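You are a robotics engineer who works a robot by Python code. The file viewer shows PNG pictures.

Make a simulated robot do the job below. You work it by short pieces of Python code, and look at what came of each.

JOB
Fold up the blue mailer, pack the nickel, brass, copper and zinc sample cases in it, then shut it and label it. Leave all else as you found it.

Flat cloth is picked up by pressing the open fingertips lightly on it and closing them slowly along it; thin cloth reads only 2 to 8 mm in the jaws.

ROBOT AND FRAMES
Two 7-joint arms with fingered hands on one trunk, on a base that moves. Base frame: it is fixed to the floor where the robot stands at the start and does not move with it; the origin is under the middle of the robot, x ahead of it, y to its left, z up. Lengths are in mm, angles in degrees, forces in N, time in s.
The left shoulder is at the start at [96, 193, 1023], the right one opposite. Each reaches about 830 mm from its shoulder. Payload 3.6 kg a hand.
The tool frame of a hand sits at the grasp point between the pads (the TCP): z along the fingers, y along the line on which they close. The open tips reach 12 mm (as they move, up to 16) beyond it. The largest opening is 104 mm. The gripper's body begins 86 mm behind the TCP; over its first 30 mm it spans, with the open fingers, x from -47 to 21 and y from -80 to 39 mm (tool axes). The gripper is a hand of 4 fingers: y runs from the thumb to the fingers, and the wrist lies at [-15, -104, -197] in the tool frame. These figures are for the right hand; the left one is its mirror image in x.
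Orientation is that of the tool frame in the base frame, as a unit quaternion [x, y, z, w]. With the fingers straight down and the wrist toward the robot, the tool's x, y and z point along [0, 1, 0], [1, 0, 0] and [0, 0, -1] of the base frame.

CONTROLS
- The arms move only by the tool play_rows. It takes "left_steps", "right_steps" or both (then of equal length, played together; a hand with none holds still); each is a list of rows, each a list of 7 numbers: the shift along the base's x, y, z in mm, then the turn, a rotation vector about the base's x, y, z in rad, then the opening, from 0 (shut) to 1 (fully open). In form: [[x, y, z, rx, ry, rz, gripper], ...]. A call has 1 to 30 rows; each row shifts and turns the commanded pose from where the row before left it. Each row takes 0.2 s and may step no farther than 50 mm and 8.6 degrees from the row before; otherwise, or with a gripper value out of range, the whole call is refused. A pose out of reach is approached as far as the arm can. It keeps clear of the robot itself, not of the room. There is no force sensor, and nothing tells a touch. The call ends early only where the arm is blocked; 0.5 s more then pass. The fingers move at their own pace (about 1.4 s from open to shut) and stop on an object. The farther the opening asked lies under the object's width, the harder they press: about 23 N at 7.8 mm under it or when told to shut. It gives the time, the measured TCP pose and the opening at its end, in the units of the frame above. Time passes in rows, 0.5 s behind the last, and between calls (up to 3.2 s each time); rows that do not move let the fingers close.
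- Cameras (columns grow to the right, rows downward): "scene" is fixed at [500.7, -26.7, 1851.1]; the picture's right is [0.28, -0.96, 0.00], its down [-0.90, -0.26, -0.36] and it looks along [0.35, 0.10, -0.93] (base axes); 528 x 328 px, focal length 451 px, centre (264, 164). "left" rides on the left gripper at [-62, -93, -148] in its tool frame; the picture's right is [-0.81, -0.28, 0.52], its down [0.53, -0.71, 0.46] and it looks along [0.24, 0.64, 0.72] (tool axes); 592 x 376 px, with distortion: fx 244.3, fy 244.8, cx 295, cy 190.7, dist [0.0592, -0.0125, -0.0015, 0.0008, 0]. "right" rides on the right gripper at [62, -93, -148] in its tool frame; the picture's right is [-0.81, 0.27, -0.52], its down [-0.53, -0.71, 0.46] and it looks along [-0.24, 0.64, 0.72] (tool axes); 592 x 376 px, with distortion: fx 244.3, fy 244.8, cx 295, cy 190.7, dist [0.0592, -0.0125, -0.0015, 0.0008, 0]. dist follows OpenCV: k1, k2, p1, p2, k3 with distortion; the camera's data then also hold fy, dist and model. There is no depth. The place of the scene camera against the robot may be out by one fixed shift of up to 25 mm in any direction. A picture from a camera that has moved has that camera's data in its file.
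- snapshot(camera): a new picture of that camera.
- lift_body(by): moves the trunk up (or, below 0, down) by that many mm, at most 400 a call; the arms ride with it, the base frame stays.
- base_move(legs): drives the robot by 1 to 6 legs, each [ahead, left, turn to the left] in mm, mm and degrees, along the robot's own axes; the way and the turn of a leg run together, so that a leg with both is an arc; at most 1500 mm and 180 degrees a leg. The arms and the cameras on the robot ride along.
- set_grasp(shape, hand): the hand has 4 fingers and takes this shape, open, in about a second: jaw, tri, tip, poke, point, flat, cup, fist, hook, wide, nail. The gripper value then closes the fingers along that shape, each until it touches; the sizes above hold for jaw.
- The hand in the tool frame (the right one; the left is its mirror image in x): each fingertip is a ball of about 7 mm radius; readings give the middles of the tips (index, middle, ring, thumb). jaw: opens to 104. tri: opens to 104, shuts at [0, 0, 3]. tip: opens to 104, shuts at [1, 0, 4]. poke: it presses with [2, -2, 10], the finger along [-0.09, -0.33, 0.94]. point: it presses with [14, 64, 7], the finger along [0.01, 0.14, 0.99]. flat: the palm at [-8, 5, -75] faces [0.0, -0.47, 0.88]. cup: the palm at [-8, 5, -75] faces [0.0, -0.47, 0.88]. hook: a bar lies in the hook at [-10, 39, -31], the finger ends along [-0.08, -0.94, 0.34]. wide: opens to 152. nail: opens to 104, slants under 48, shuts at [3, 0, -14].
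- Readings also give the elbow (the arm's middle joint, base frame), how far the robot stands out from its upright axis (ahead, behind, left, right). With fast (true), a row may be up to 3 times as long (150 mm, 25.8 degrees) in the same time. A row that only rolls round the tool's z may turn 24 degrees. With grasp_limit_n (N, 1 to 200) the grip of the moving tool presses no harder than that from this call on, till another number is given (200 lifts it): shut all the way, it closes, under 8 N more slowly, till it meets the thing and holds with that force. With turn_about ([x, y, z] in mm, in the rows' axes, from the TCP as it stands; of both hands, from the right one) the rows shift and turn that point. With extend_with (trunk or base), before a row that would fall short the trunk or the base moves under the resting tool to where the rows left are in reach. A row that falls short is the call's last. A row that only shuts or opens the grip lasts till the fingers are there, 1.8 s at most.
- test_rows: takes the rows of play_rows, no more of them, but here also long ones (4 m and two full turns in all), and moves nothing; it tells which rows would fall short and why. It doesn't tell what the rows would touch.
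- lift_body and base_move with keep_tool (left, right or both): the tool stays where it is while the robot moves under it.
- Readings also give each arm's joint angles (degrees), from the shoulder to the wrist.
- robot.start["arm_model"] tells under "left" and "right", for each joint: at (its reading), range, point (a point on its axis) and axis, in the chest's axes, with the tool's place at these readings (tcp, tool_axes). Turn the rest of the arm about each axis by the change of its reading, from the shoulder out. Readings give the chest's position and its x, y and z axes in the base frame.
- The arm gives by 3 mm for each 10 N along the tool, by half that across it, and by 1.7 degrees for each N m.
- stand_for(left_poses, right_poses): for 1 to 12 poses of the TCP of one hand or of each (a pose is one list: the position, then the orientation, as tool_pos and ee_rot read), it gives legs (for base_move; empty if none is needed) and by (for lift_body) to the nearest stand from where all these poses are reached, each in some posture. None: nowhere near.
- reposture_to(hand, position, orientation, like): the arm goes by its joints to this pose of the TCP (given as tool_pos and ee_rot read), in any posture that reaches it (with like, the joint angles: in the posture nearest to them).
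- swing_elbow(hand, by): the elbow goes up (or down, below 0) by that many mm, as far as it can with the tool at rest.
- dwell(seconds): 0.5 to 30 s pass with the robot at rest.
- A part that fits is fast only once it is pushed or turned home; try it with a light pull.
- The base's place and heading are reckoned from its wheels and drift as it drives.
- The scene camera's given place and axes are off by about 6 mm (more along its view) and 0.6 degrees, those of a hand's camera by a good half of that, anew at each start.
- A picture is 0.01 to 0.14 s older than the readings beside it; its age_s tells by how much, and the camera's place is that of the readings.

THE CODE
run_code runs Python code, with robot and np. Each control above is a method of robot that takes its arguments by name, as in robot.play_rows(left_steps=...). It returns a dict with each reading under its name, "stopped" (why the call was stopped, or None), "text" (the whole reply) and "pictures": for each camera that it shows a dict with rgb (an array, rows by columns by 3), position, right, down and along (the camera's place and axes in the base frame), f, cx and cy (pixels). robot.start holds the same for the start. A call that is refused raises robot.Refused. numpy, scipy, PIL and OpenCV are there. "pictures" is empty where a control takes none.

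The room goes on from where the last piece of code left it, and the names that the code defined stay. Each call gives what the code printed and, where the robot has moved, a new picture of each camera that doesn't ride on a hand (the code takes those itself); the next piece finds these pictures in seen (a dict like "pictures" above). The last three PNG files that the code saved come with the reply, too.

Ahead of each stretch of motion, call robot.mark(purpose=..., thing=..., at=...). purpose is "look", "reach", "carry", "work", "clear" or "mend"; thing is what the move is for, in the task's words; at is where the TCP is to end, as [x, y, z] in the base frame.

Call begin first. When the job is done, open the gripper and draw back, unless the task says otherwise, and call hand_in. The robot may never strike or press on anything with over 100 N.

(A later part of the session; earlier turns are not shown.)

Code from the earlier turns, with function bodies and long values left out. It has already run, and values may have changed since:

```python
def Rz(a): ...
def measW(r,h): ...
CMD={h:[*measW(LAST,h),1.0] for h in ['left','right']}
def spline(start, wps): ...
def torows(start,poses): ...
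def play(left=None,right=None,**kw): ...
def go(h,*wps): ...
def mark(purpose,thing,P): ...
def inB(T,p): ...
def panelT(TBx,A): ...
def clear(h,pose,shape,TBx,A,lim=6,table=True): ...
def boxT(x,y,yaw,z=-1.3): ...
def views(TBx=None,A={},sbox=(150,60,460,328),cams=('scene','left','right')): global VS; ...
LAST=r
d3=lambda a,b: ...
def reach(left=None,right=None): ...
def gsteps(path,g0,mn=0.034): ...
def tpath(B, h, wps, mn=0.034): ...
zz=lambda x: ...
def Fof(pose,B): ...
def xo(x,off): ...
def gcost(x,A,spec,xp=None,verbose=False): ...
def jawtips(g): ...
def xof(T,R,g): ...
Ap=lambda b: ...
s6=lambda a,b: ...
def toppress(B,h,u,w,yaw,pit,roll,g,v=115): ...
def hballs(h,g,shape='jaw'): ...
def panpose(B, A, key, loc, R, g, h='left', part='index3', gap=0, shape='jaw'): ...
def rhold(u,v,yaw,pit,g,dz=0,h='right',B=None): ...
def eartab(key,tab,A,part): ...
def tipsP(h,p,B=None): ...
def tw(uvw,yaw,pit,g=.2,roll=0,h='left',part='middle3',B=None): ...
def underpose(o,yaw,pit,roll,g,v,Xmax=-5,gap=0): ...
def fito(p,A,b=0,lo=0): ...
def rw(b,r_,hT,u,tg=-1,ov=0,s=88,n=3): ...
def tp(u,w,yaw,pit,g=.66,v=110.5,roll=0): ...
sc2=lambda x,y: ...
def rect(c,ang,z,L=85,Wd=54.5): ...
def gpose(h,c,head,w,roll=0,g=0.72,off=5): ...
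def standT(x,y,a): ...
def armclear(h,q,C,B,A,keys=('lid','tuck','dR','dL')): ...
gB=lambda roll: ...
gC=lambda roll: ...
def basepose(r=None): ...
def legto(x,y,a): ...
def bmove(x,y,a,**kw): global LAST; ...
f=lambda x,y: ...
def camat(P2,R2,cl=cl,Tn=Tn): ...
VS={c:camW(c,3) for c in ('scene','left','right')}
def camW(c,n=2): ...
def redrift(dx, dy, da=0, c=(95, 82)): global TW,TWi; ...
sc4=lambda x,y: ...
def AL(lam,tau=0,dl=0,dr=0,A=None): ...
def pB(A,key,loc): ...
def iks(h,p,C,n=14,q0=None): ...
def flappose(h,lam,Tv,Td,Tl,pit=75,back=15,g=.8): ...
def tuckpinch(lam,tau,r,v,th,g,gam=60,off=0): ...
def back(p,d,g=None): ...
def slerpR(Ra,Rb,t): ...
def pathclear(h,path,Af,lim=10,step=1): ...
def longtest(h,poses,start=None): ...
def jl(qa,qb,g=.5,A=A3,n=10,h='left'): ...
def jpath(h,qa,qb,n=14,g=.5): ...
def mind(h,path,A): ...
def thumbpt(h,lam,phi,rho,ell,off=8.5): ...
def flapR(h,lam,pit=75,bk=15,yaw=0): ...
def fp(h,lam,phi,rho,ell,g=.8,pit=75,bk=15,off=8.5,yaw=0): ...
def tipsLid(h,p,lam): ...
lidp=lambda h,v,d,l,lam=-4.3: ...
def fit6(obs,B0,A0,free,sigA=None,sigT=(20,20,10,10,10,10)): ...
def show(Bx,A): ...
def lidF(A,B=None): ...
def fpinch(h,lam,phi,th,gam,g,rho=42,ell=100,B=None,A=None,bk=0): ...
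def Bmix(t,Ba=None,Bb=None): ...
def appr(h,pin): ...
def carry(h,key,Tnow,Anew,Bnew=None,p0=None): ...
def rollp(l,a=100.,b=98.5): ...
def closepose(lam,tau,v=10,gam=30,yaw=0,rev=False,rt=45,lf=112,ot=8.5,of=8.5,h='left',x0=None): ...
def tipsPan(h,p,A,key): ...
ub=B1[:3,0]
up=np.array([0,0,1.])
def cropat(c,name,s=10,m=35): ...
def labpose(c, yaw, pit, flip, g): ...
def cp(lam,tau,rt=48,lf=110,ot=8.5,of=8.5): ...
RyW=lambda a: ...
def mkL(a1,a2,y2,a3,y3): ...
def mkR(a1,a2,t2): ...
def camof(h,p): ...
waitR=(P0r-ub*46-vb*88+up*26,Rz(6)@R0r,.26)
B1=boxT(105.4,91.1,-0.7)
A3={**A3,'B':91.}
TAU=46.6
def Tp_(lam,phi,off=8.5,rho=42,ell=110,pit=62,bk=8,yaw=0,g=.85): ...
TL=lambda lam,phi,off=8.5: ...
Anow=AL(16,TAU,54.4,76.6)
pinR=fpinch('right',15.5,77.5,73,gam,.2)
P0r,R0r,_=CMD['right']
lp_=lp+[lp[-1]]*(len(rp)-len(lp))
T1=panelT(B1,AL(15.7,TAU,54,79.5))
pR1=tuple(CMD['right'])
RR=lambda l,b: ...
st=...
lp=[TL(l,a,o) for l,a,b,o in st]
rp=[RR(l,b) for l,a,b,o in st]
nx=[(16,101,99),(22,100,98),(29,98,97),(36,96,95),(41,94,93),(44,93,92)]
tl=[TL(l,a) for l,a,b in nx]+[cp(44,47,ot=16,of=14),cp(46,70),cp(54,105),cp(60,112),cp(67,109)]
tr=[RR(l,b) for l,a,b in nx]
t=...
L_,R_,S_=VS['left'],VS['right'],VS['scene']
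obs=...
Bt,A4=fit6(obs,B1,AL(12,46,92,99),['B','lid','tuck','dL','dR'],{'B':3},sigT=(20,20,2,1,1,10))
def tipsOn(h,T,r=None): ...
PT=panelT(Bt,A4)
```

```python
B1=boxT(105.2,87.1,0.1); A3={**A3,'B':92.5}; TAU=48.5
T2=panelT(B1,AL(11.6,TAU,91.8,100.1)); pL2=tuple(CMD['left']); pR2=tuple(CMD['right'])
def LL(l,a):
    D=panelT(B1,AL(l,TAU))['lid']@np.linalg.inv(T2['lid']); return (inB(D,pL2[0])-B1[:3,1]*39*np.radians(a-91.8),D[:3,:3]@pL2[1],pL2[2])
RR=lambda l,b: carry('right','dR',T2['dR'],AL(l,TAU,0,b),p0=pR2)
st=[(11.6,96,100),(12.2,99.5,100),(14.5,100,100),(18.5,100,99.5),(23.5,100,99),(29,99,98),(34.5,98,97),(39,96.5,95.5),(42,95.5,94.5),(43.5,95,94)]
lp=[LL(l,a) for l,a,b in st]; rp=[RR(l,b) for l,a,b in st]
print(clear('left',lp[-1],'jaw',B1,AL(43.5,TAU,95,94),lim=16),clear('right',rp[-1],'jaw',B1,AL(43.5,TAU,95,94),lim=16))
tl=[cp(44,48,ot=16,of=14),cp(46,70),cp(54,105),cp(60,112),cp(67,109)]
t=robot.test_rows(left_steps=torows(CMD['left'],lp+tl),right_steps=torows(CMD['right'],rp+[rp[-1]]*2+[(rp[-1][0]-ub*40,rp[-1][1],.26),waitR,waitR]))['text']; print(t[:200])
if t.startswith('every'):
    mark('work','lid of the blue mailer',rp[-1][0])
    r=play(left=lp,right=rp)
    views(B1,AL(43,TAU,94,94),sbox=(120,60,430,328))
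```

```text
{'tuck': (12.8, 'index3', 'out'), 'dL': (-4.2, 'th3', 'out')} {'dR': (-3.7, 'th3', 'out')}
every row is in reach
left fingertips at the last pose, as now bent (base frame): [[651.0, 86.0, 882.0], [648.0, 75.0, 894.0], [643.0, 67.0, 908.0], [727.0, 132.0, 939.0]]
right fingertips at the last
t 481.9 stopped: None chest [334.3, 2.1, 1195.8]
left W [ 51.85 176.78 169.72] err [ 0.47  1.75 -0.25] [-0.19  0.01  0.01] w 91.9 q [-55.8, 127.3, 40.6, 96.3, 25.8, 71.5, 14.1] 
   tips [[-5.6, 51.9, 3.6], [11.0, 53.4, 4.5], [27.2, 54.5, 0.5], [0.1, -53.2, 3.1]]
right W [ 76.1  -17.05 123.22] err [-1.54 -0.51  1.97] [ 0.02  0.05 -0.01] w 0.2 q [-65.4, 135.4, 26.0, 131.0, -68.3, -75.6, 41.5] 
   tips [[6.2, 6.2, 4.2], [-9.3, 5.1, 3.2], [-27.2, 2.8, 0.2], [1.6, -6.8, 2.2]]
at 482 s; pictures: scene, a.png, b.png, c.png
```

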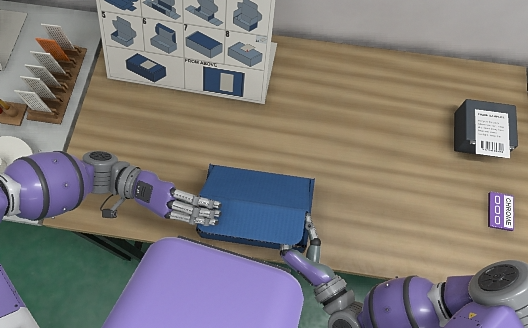

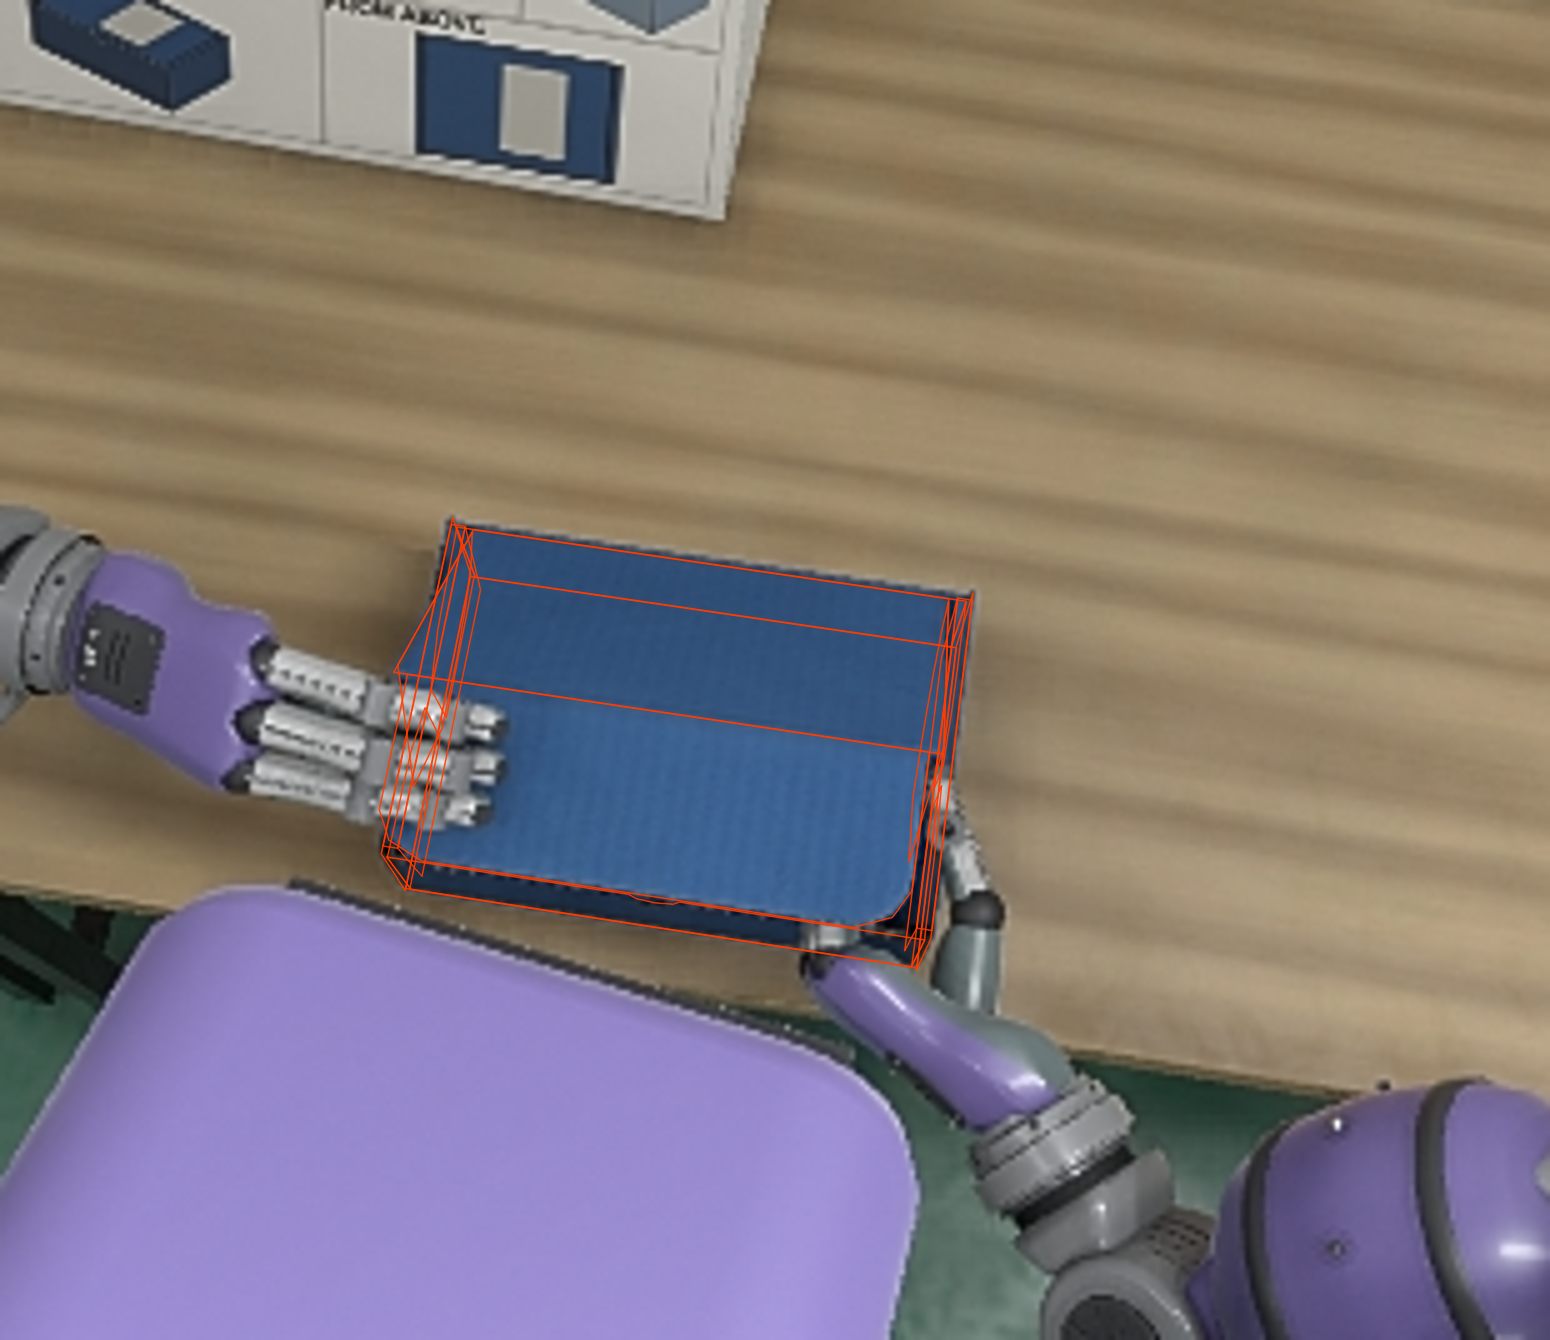

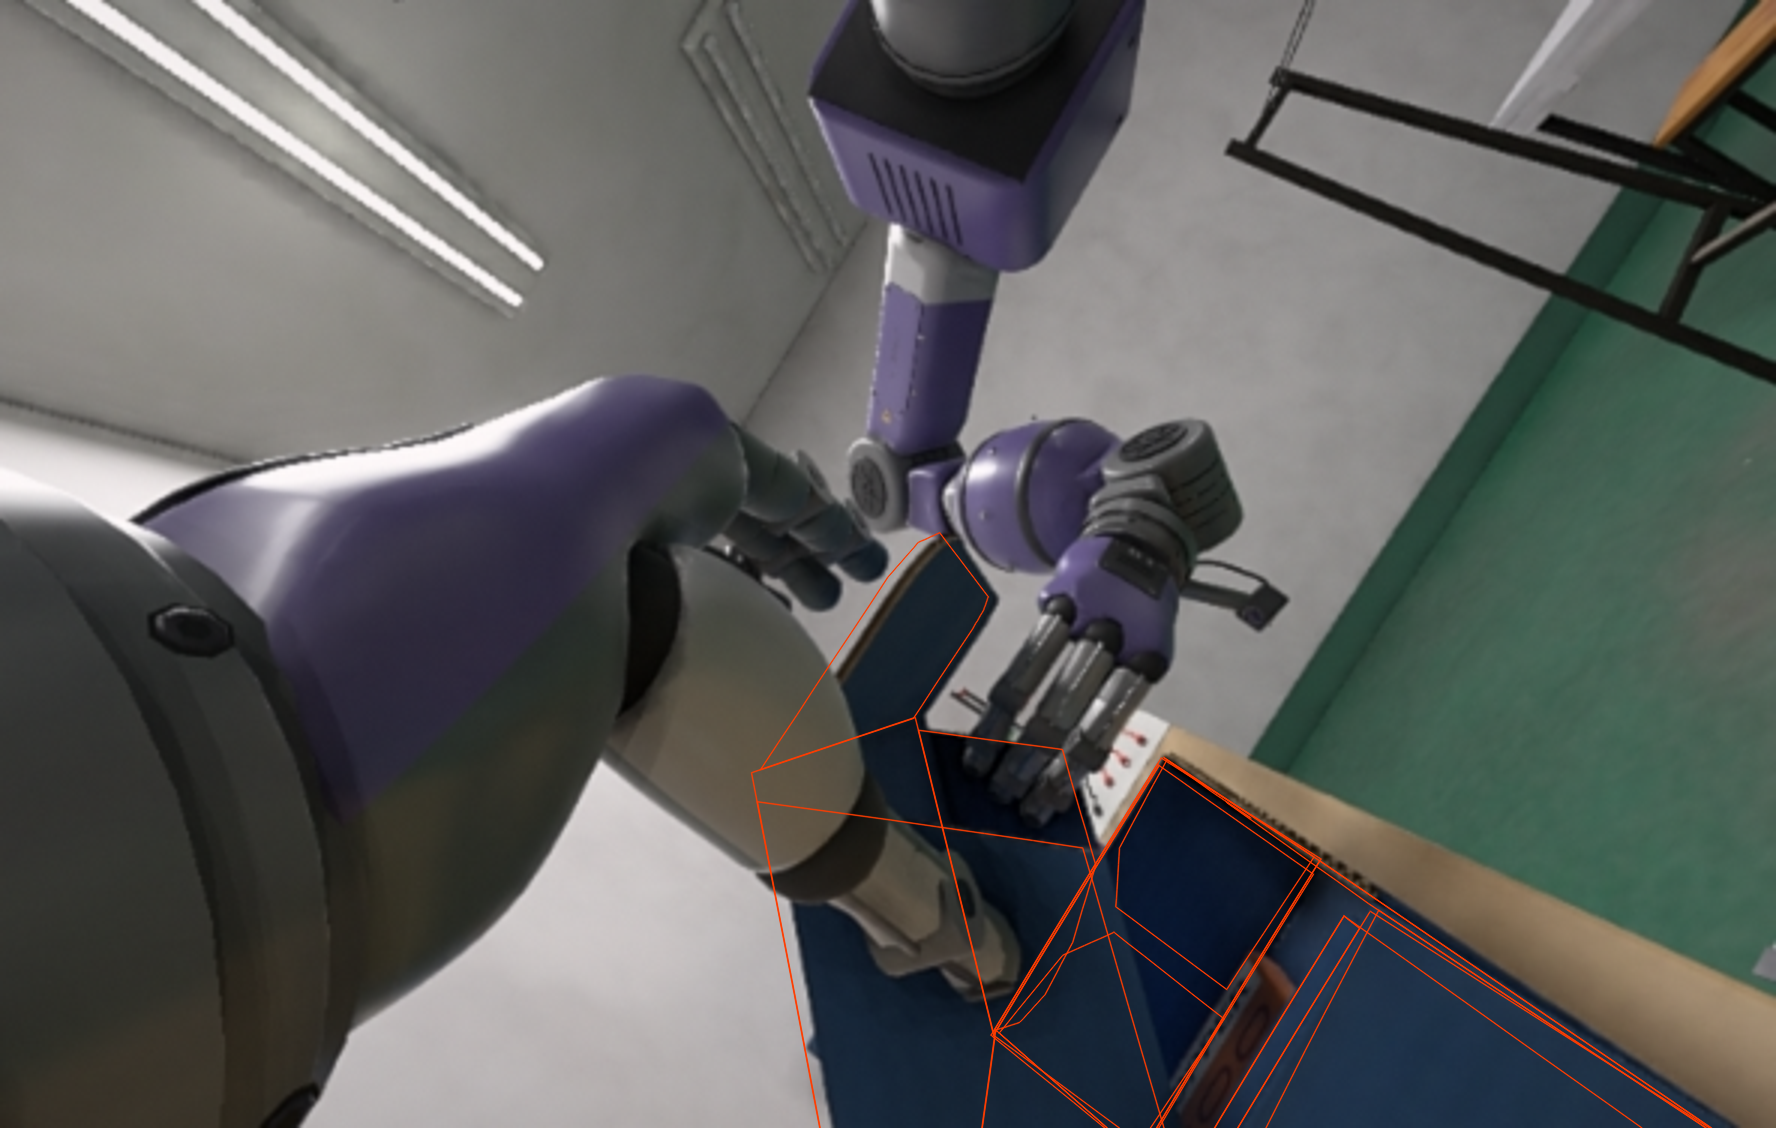

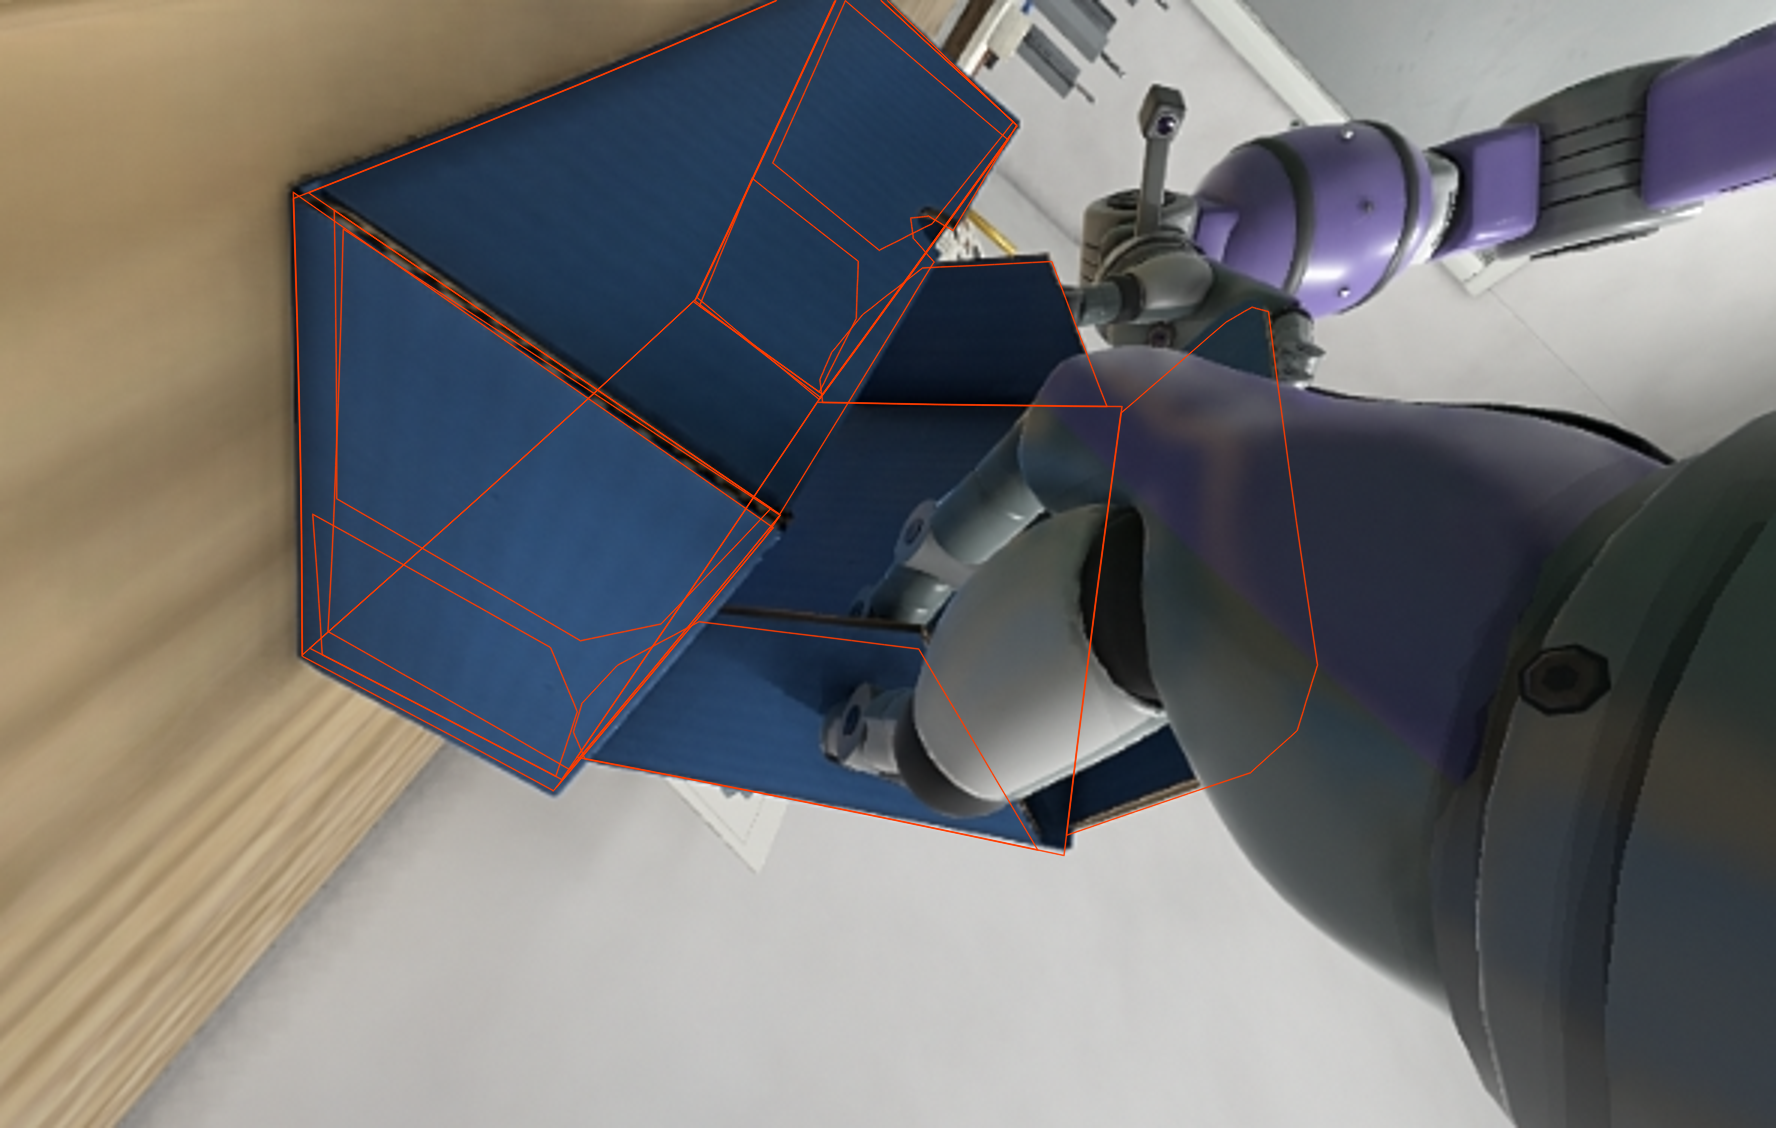

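```python
def cp(lam,tau,rt=48,lf=110,ot=6.8,of=6.8): return closepose(lam,tau,66,45,30,True,rt,lf,ot,of)[0]
ub=B1[:3,0]; vb=B1[:3,1]; A44=AL(43.5,TAU,90,90)
end=cp(43.8,50); mL=np.array([-1,1,1]); toB=lambda p:(tipsP('left',p)[3],B1[:3,:3].T@p[1],p[2])
Te,Re,ge=toB(end); T0_,R0_,g0=toB(CMD['left']); Ta,Ra,ga=toB(cp(43.8,TAU,ot=18,of=17))
lp=tpath(B1,'left',[(T0_+[2,14,6],slerpR(R0_,Re,.08),g0,2),(np.array([Ta[0]-8,124,Ta[2]-4]),slerpR(R0_,Re,.62),ga+.02,5),(Ta+[0,12,0],slerpR(R0_,Re,.95),ga,4),(Te,Re,ge,4)]); lp[-1]=end
pathclear('left',lp,A44,7)
P0r,R0r,_=RR(43.5,89.5); waitR=(P0r-ub*46-vb*88+up*26,Rz(6)@R0r,.26)
rp=[RR(43.5,92),RR(43.5,90.5)]+[RR(43.5,89.5)]*(len(lp)-1)+[(P0r,R0r,.14),(P0r,R0r,.26)]+spline([P0r,R0r,.26],[(P0r-ub*40-vb*6+up*6,R0r,.26,3),(*waitR,6)])
print('R',round(mind('right',rp[-7:],A44),1),len(rp)); t=reach(left=lp,right=rp); print(t)
```

```text
0 [ 51. 183. 172.] {'dL': (0.2, 'th3', 'out')} {}
   1 [ 51. 189. 175.] {'dL': (6.5, 'th3', 'out')} {}
   2 [ 53. 189. 178.] {'dL': (6.4, 'th3', 'out')} {}
   3 [ 57. 189. 183.] {'dL': (6.4, 'th3', 'out')} {}
   4 [ 62. 189. 188.] {'dL': (6.3, 'th3', 'out')} {}
   5 [ 66. 190. 191.] {'dL': (6.3, 'th3', 'out')} {}
   7 [ 70. 185. 191.] {'lid': (5.2, 'th3', 'out'), 'dL': (5.4, 'th3', 'out')} {}
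   8 [ 70. 172. 190.] {'lid': (4.3, 'th3', 'out'), 'dL': (6.3, 'th3', 'in')} {}
   9 [ 71. 157. 189.] {'lid': (6.2, 'th3', 'out')} {}
   10 [ 72. 149. 188.] {'lid': (7.0, 'th3', 'out')} {}
   11 [ 71. 144. 187.] {'lid': (5.7, 'th3', 'out')} {}
   12 [ 71. 142. 183.] {'lid': (2.7, 'th3', 'out'), 'tuck': (2.7, 'index3', 'out')} {}
   13 [ 69. 139. 181.] {'lid': (-0.7, 'th3', 'out'), 'tuck': (0.0, 'index3', 'out')} {}
   14 [ 69. 139. 178.] {'lid': (-3.2, 'th3', 'out'), 'tuck': (-3.7, 'index3', 'out')} {}
R 6.9 27
every row is in reach
at 482 s; pictures: scene
```

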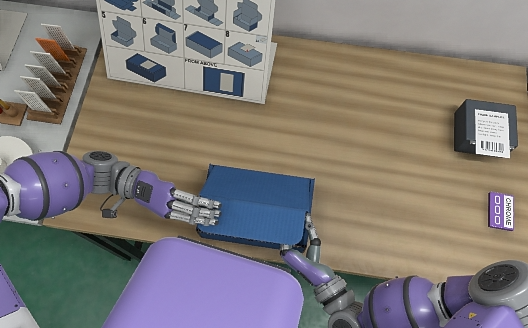

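```python
lp=tpath(B1,'left',[(T0_+[2,14,6],slerpR(R0_,Re,.08),g0,2),(np.array([Ta[0]-6,125,Ta[2]-1]),slerpR(R0_,Re,.62),ga+.02,5),(Ta+[1,12,2],slerpR(R0_,Re,.95),ga,4),(Te,Re,ge,4)]); lp[-1]=end
mark('work','lid of the blue mailer',end[0])
r=play(left=lp,right=rp)
views(B1,AL(43.5,50,90,90),sbox=(120,60,430,328))
```

```text
t 489.3 stopped: None chest [334.3, 1.3, 1192.4]
left W [ 69.2  140.07 179.52] err [0.41 1.06 1.4 ] [-0.38  0.22  0.21] w 76.6 q [-46.4, 141.9, 45.9, 89.4, 2.9, 72.9, 20.6] 
   tips [[-5.8, 44.4, 3.7], [11.3, 46.0, 4.5], [26.8, 46.5, 0.3], [-0.5, -47.7, 2.1]]
right W [  31.7  -107.02  147.42] err [0.08 0.97 0.35] [ 0.02  0.36 -0.08] w 27.3 q [-35.2, 120.8, -9.0, 133.0, -97.1, -66.5, 60.6] 
   tips [[6.0, 20.1, 4.2], [-11.5, 21.5, 4.1], [-28.4, 20.9, 0.4], [0.2, -21.1, 2.6]]
at 489 s; pictures: scene, a.png, b.png, c.png
```

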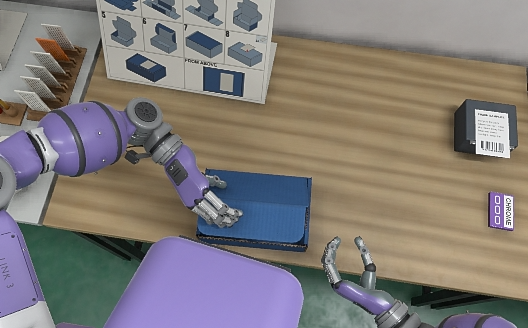

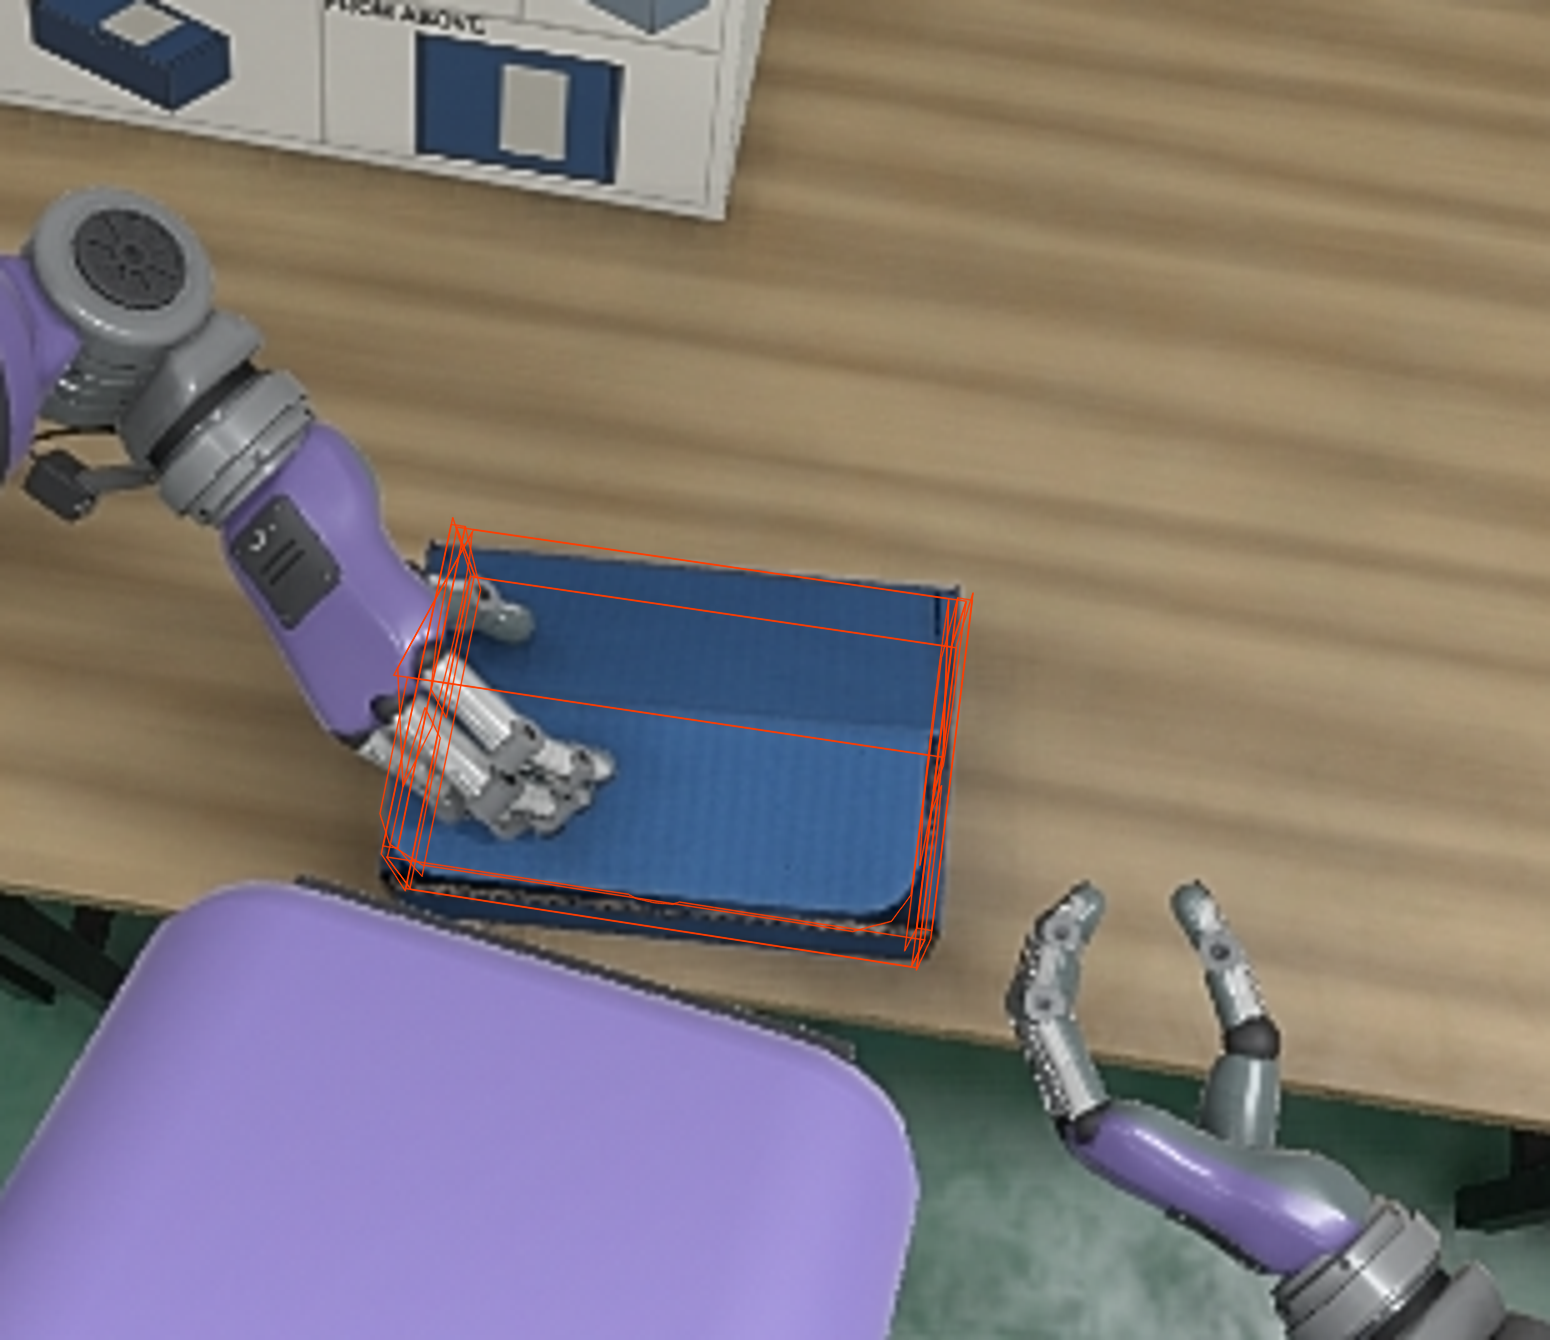

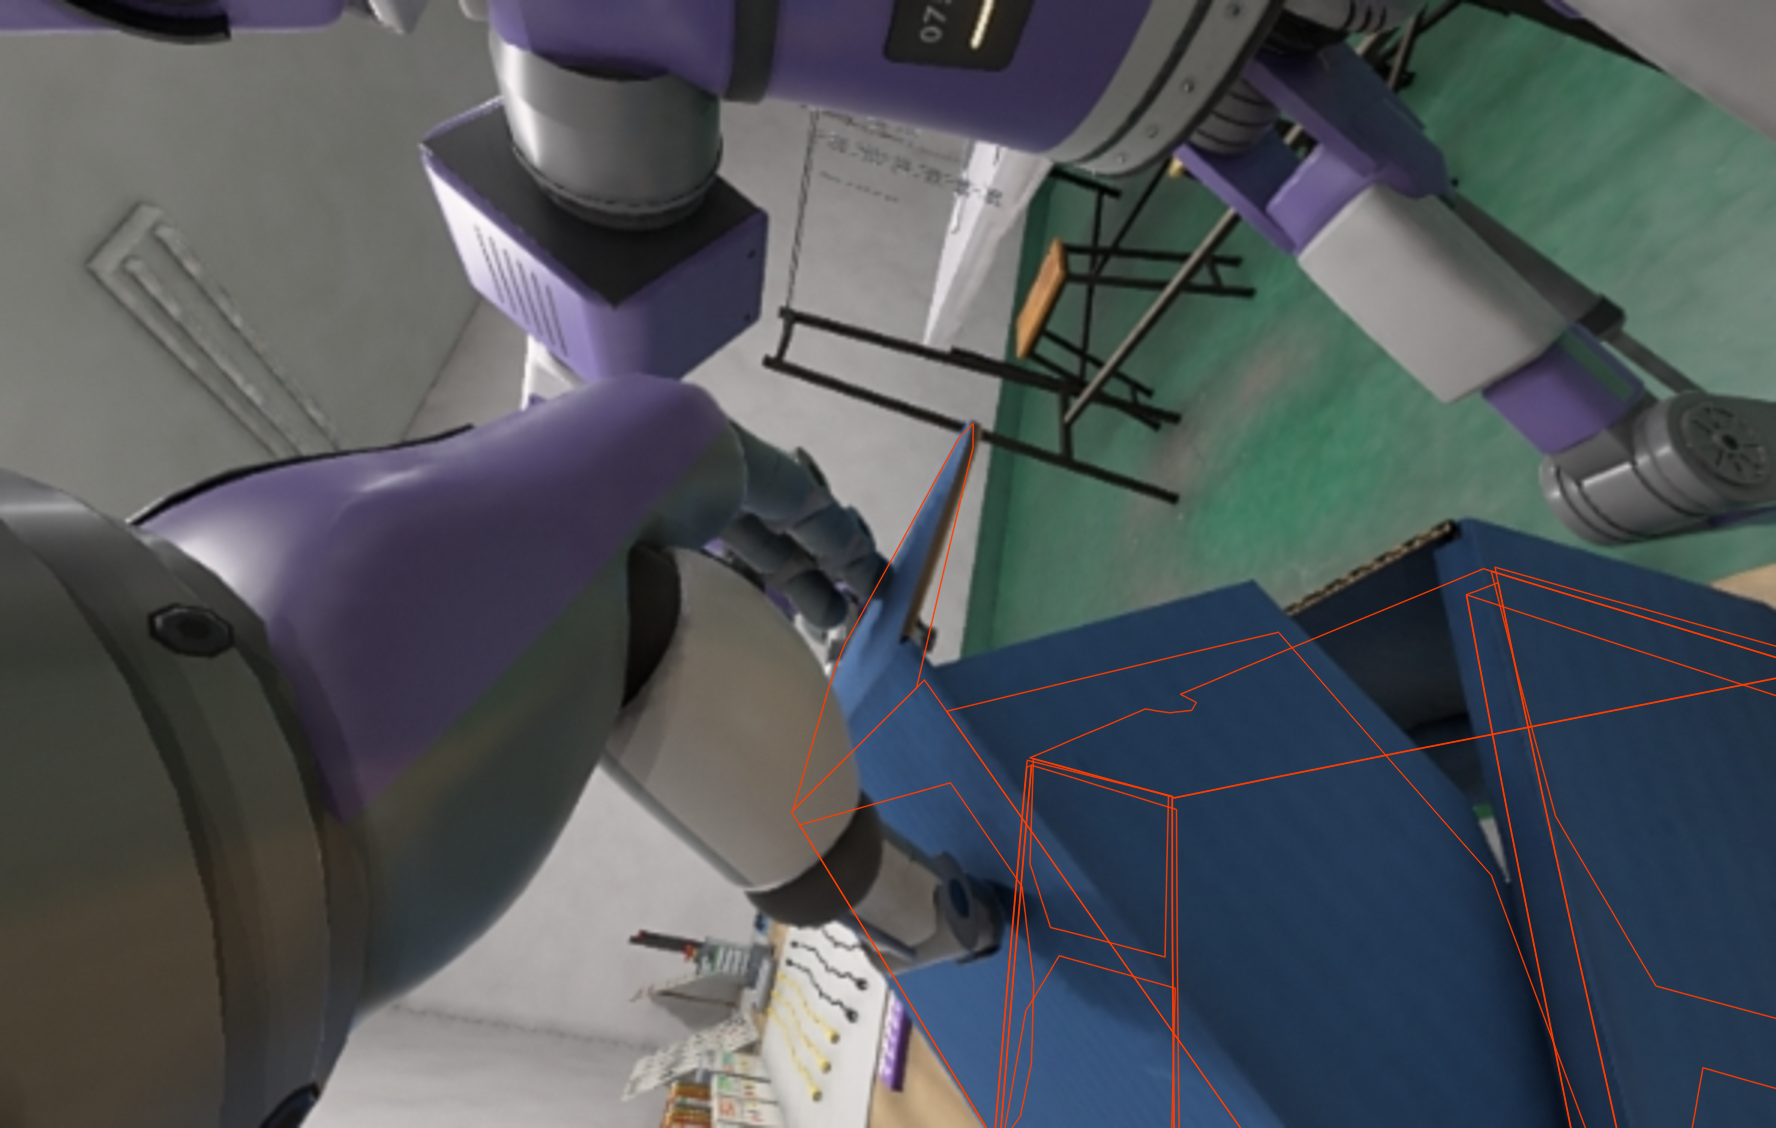

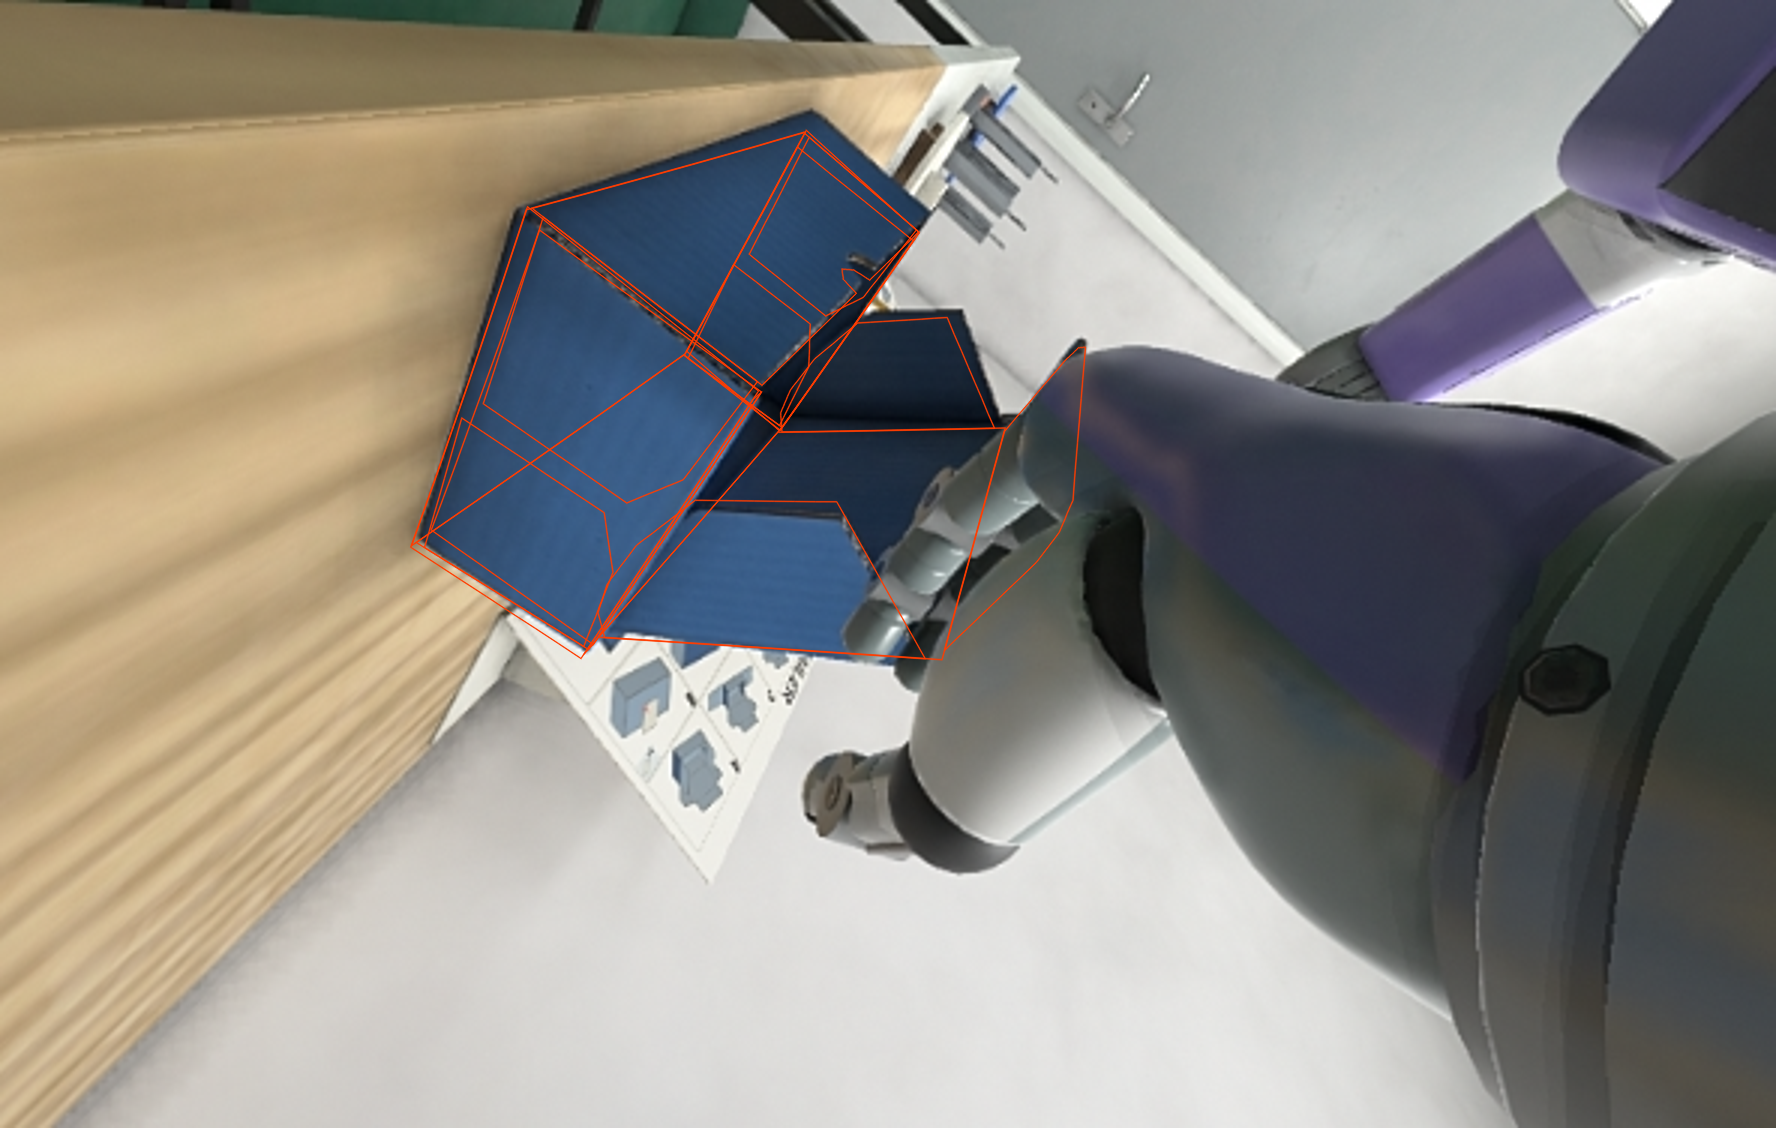

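```python
L_,R_,S_=VS['left'],VS['right'],VS['scene']
obs=[(S_,'F',(-154.7,-116.5,0),sc2(935,936)),(S_,'F',(-154.7,116.5,0),sc2(386,880)),(S_,'lid',(305.5,-108.5,0),sc2(938,731)),(S_,'tuck',(377,-83,0),sc2(865,914)),(S_,'tuck',(377,83,0),sc2(440,875)),(S_,'oR',(78.5,-196.5,0),sc2(957,588)),(S_,'oL',(78.5,196.5,0),sc2(432,541)),
(L_,'F',(-154.7,116.5,0),d3(1452,524)),(L_,'dL',(274.5,176,0),d3(1254,581)),(L_,'lid',(305.5,108.5,0),d3(909,642)),(L_,'tuck',(377,83,0),d3(976,427)),
(R_,'F',(-154.7,116.5,0),d3(930,214)),(R_,'oR',(78.5,-119,-1.5),d3(415,538)),(R_,'oR',(-78.5,-119,-1.5),d3(514,211)),(R_,'oR',(78.5,-196.5,-1.5),d3(581,650)),(R_,'dL',(274.5,176,0),d3(962,311)),(R_,'dR',(274.5,-176,0),d3(843,519)),(R_,'F',(-77.5,116.5,-1.5),d3(810,111)),(R_,'tuck',(377,83,0),d3(1082,340))]
Bt,A4=fit6(obs,boxT(102,88,3.5),AL(41,52,89,89),['B','lid','tuck','F'],{'B':2,'F':2},sigT=(20,20,1,.5,.5,10))
show(Bt,A4)
PT=panelT(Bt,A4); print((tipsOn('left',PT['lid'])[3]-[155,0,0]).round(1),(tipsOn('left',PT['tuck'])[:3]-[305.5,0,0]).round(1).tolist(),Bt[:3,3],np.degrees(np.arctan2(Bt[1,0],Bt[0,0])))
```

```text
d [-2.2  1.4 -0.8  0.1  0.6 -0.1] {'B': 93.0, 'lid': 38.2, 'tuck': 59.9, 'F': 88.3} lam 41.2 res [-0.9, 0.1, 0.2, 0.9, 1.3, 1.4, -0.4, 1.0, -1.6, 0.5, 0.2, -0.1, 0.3, -0.2, 2.7, 0.3, -1.0, 0.7, 0.1, -0.1, -0.5, 4.4, 0.4, -0.1, 0.3, 0.4, 0.6, 0.6, 0.4, 0.0, 0.8, -0.3, -1.0, 0.1, 1.9, -1.1, 0.3, -0.7]
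 base corners [[29.5, -34.2, -1.6], [184.2, -24.9, -3.1], [169.9, 212.7, -2.6], [15.2, 203.4, -1.1]]
[104.   66.3 -10.1] [[44.7, 40.6, -9.1], [36.2, 28.7, -18.2], [26.9, 21.7, -29.3]] [99.69 89.24 -2.1 ] 3.4431864802512857
at 489 s; pictures: a.png, b.png, c.png
```

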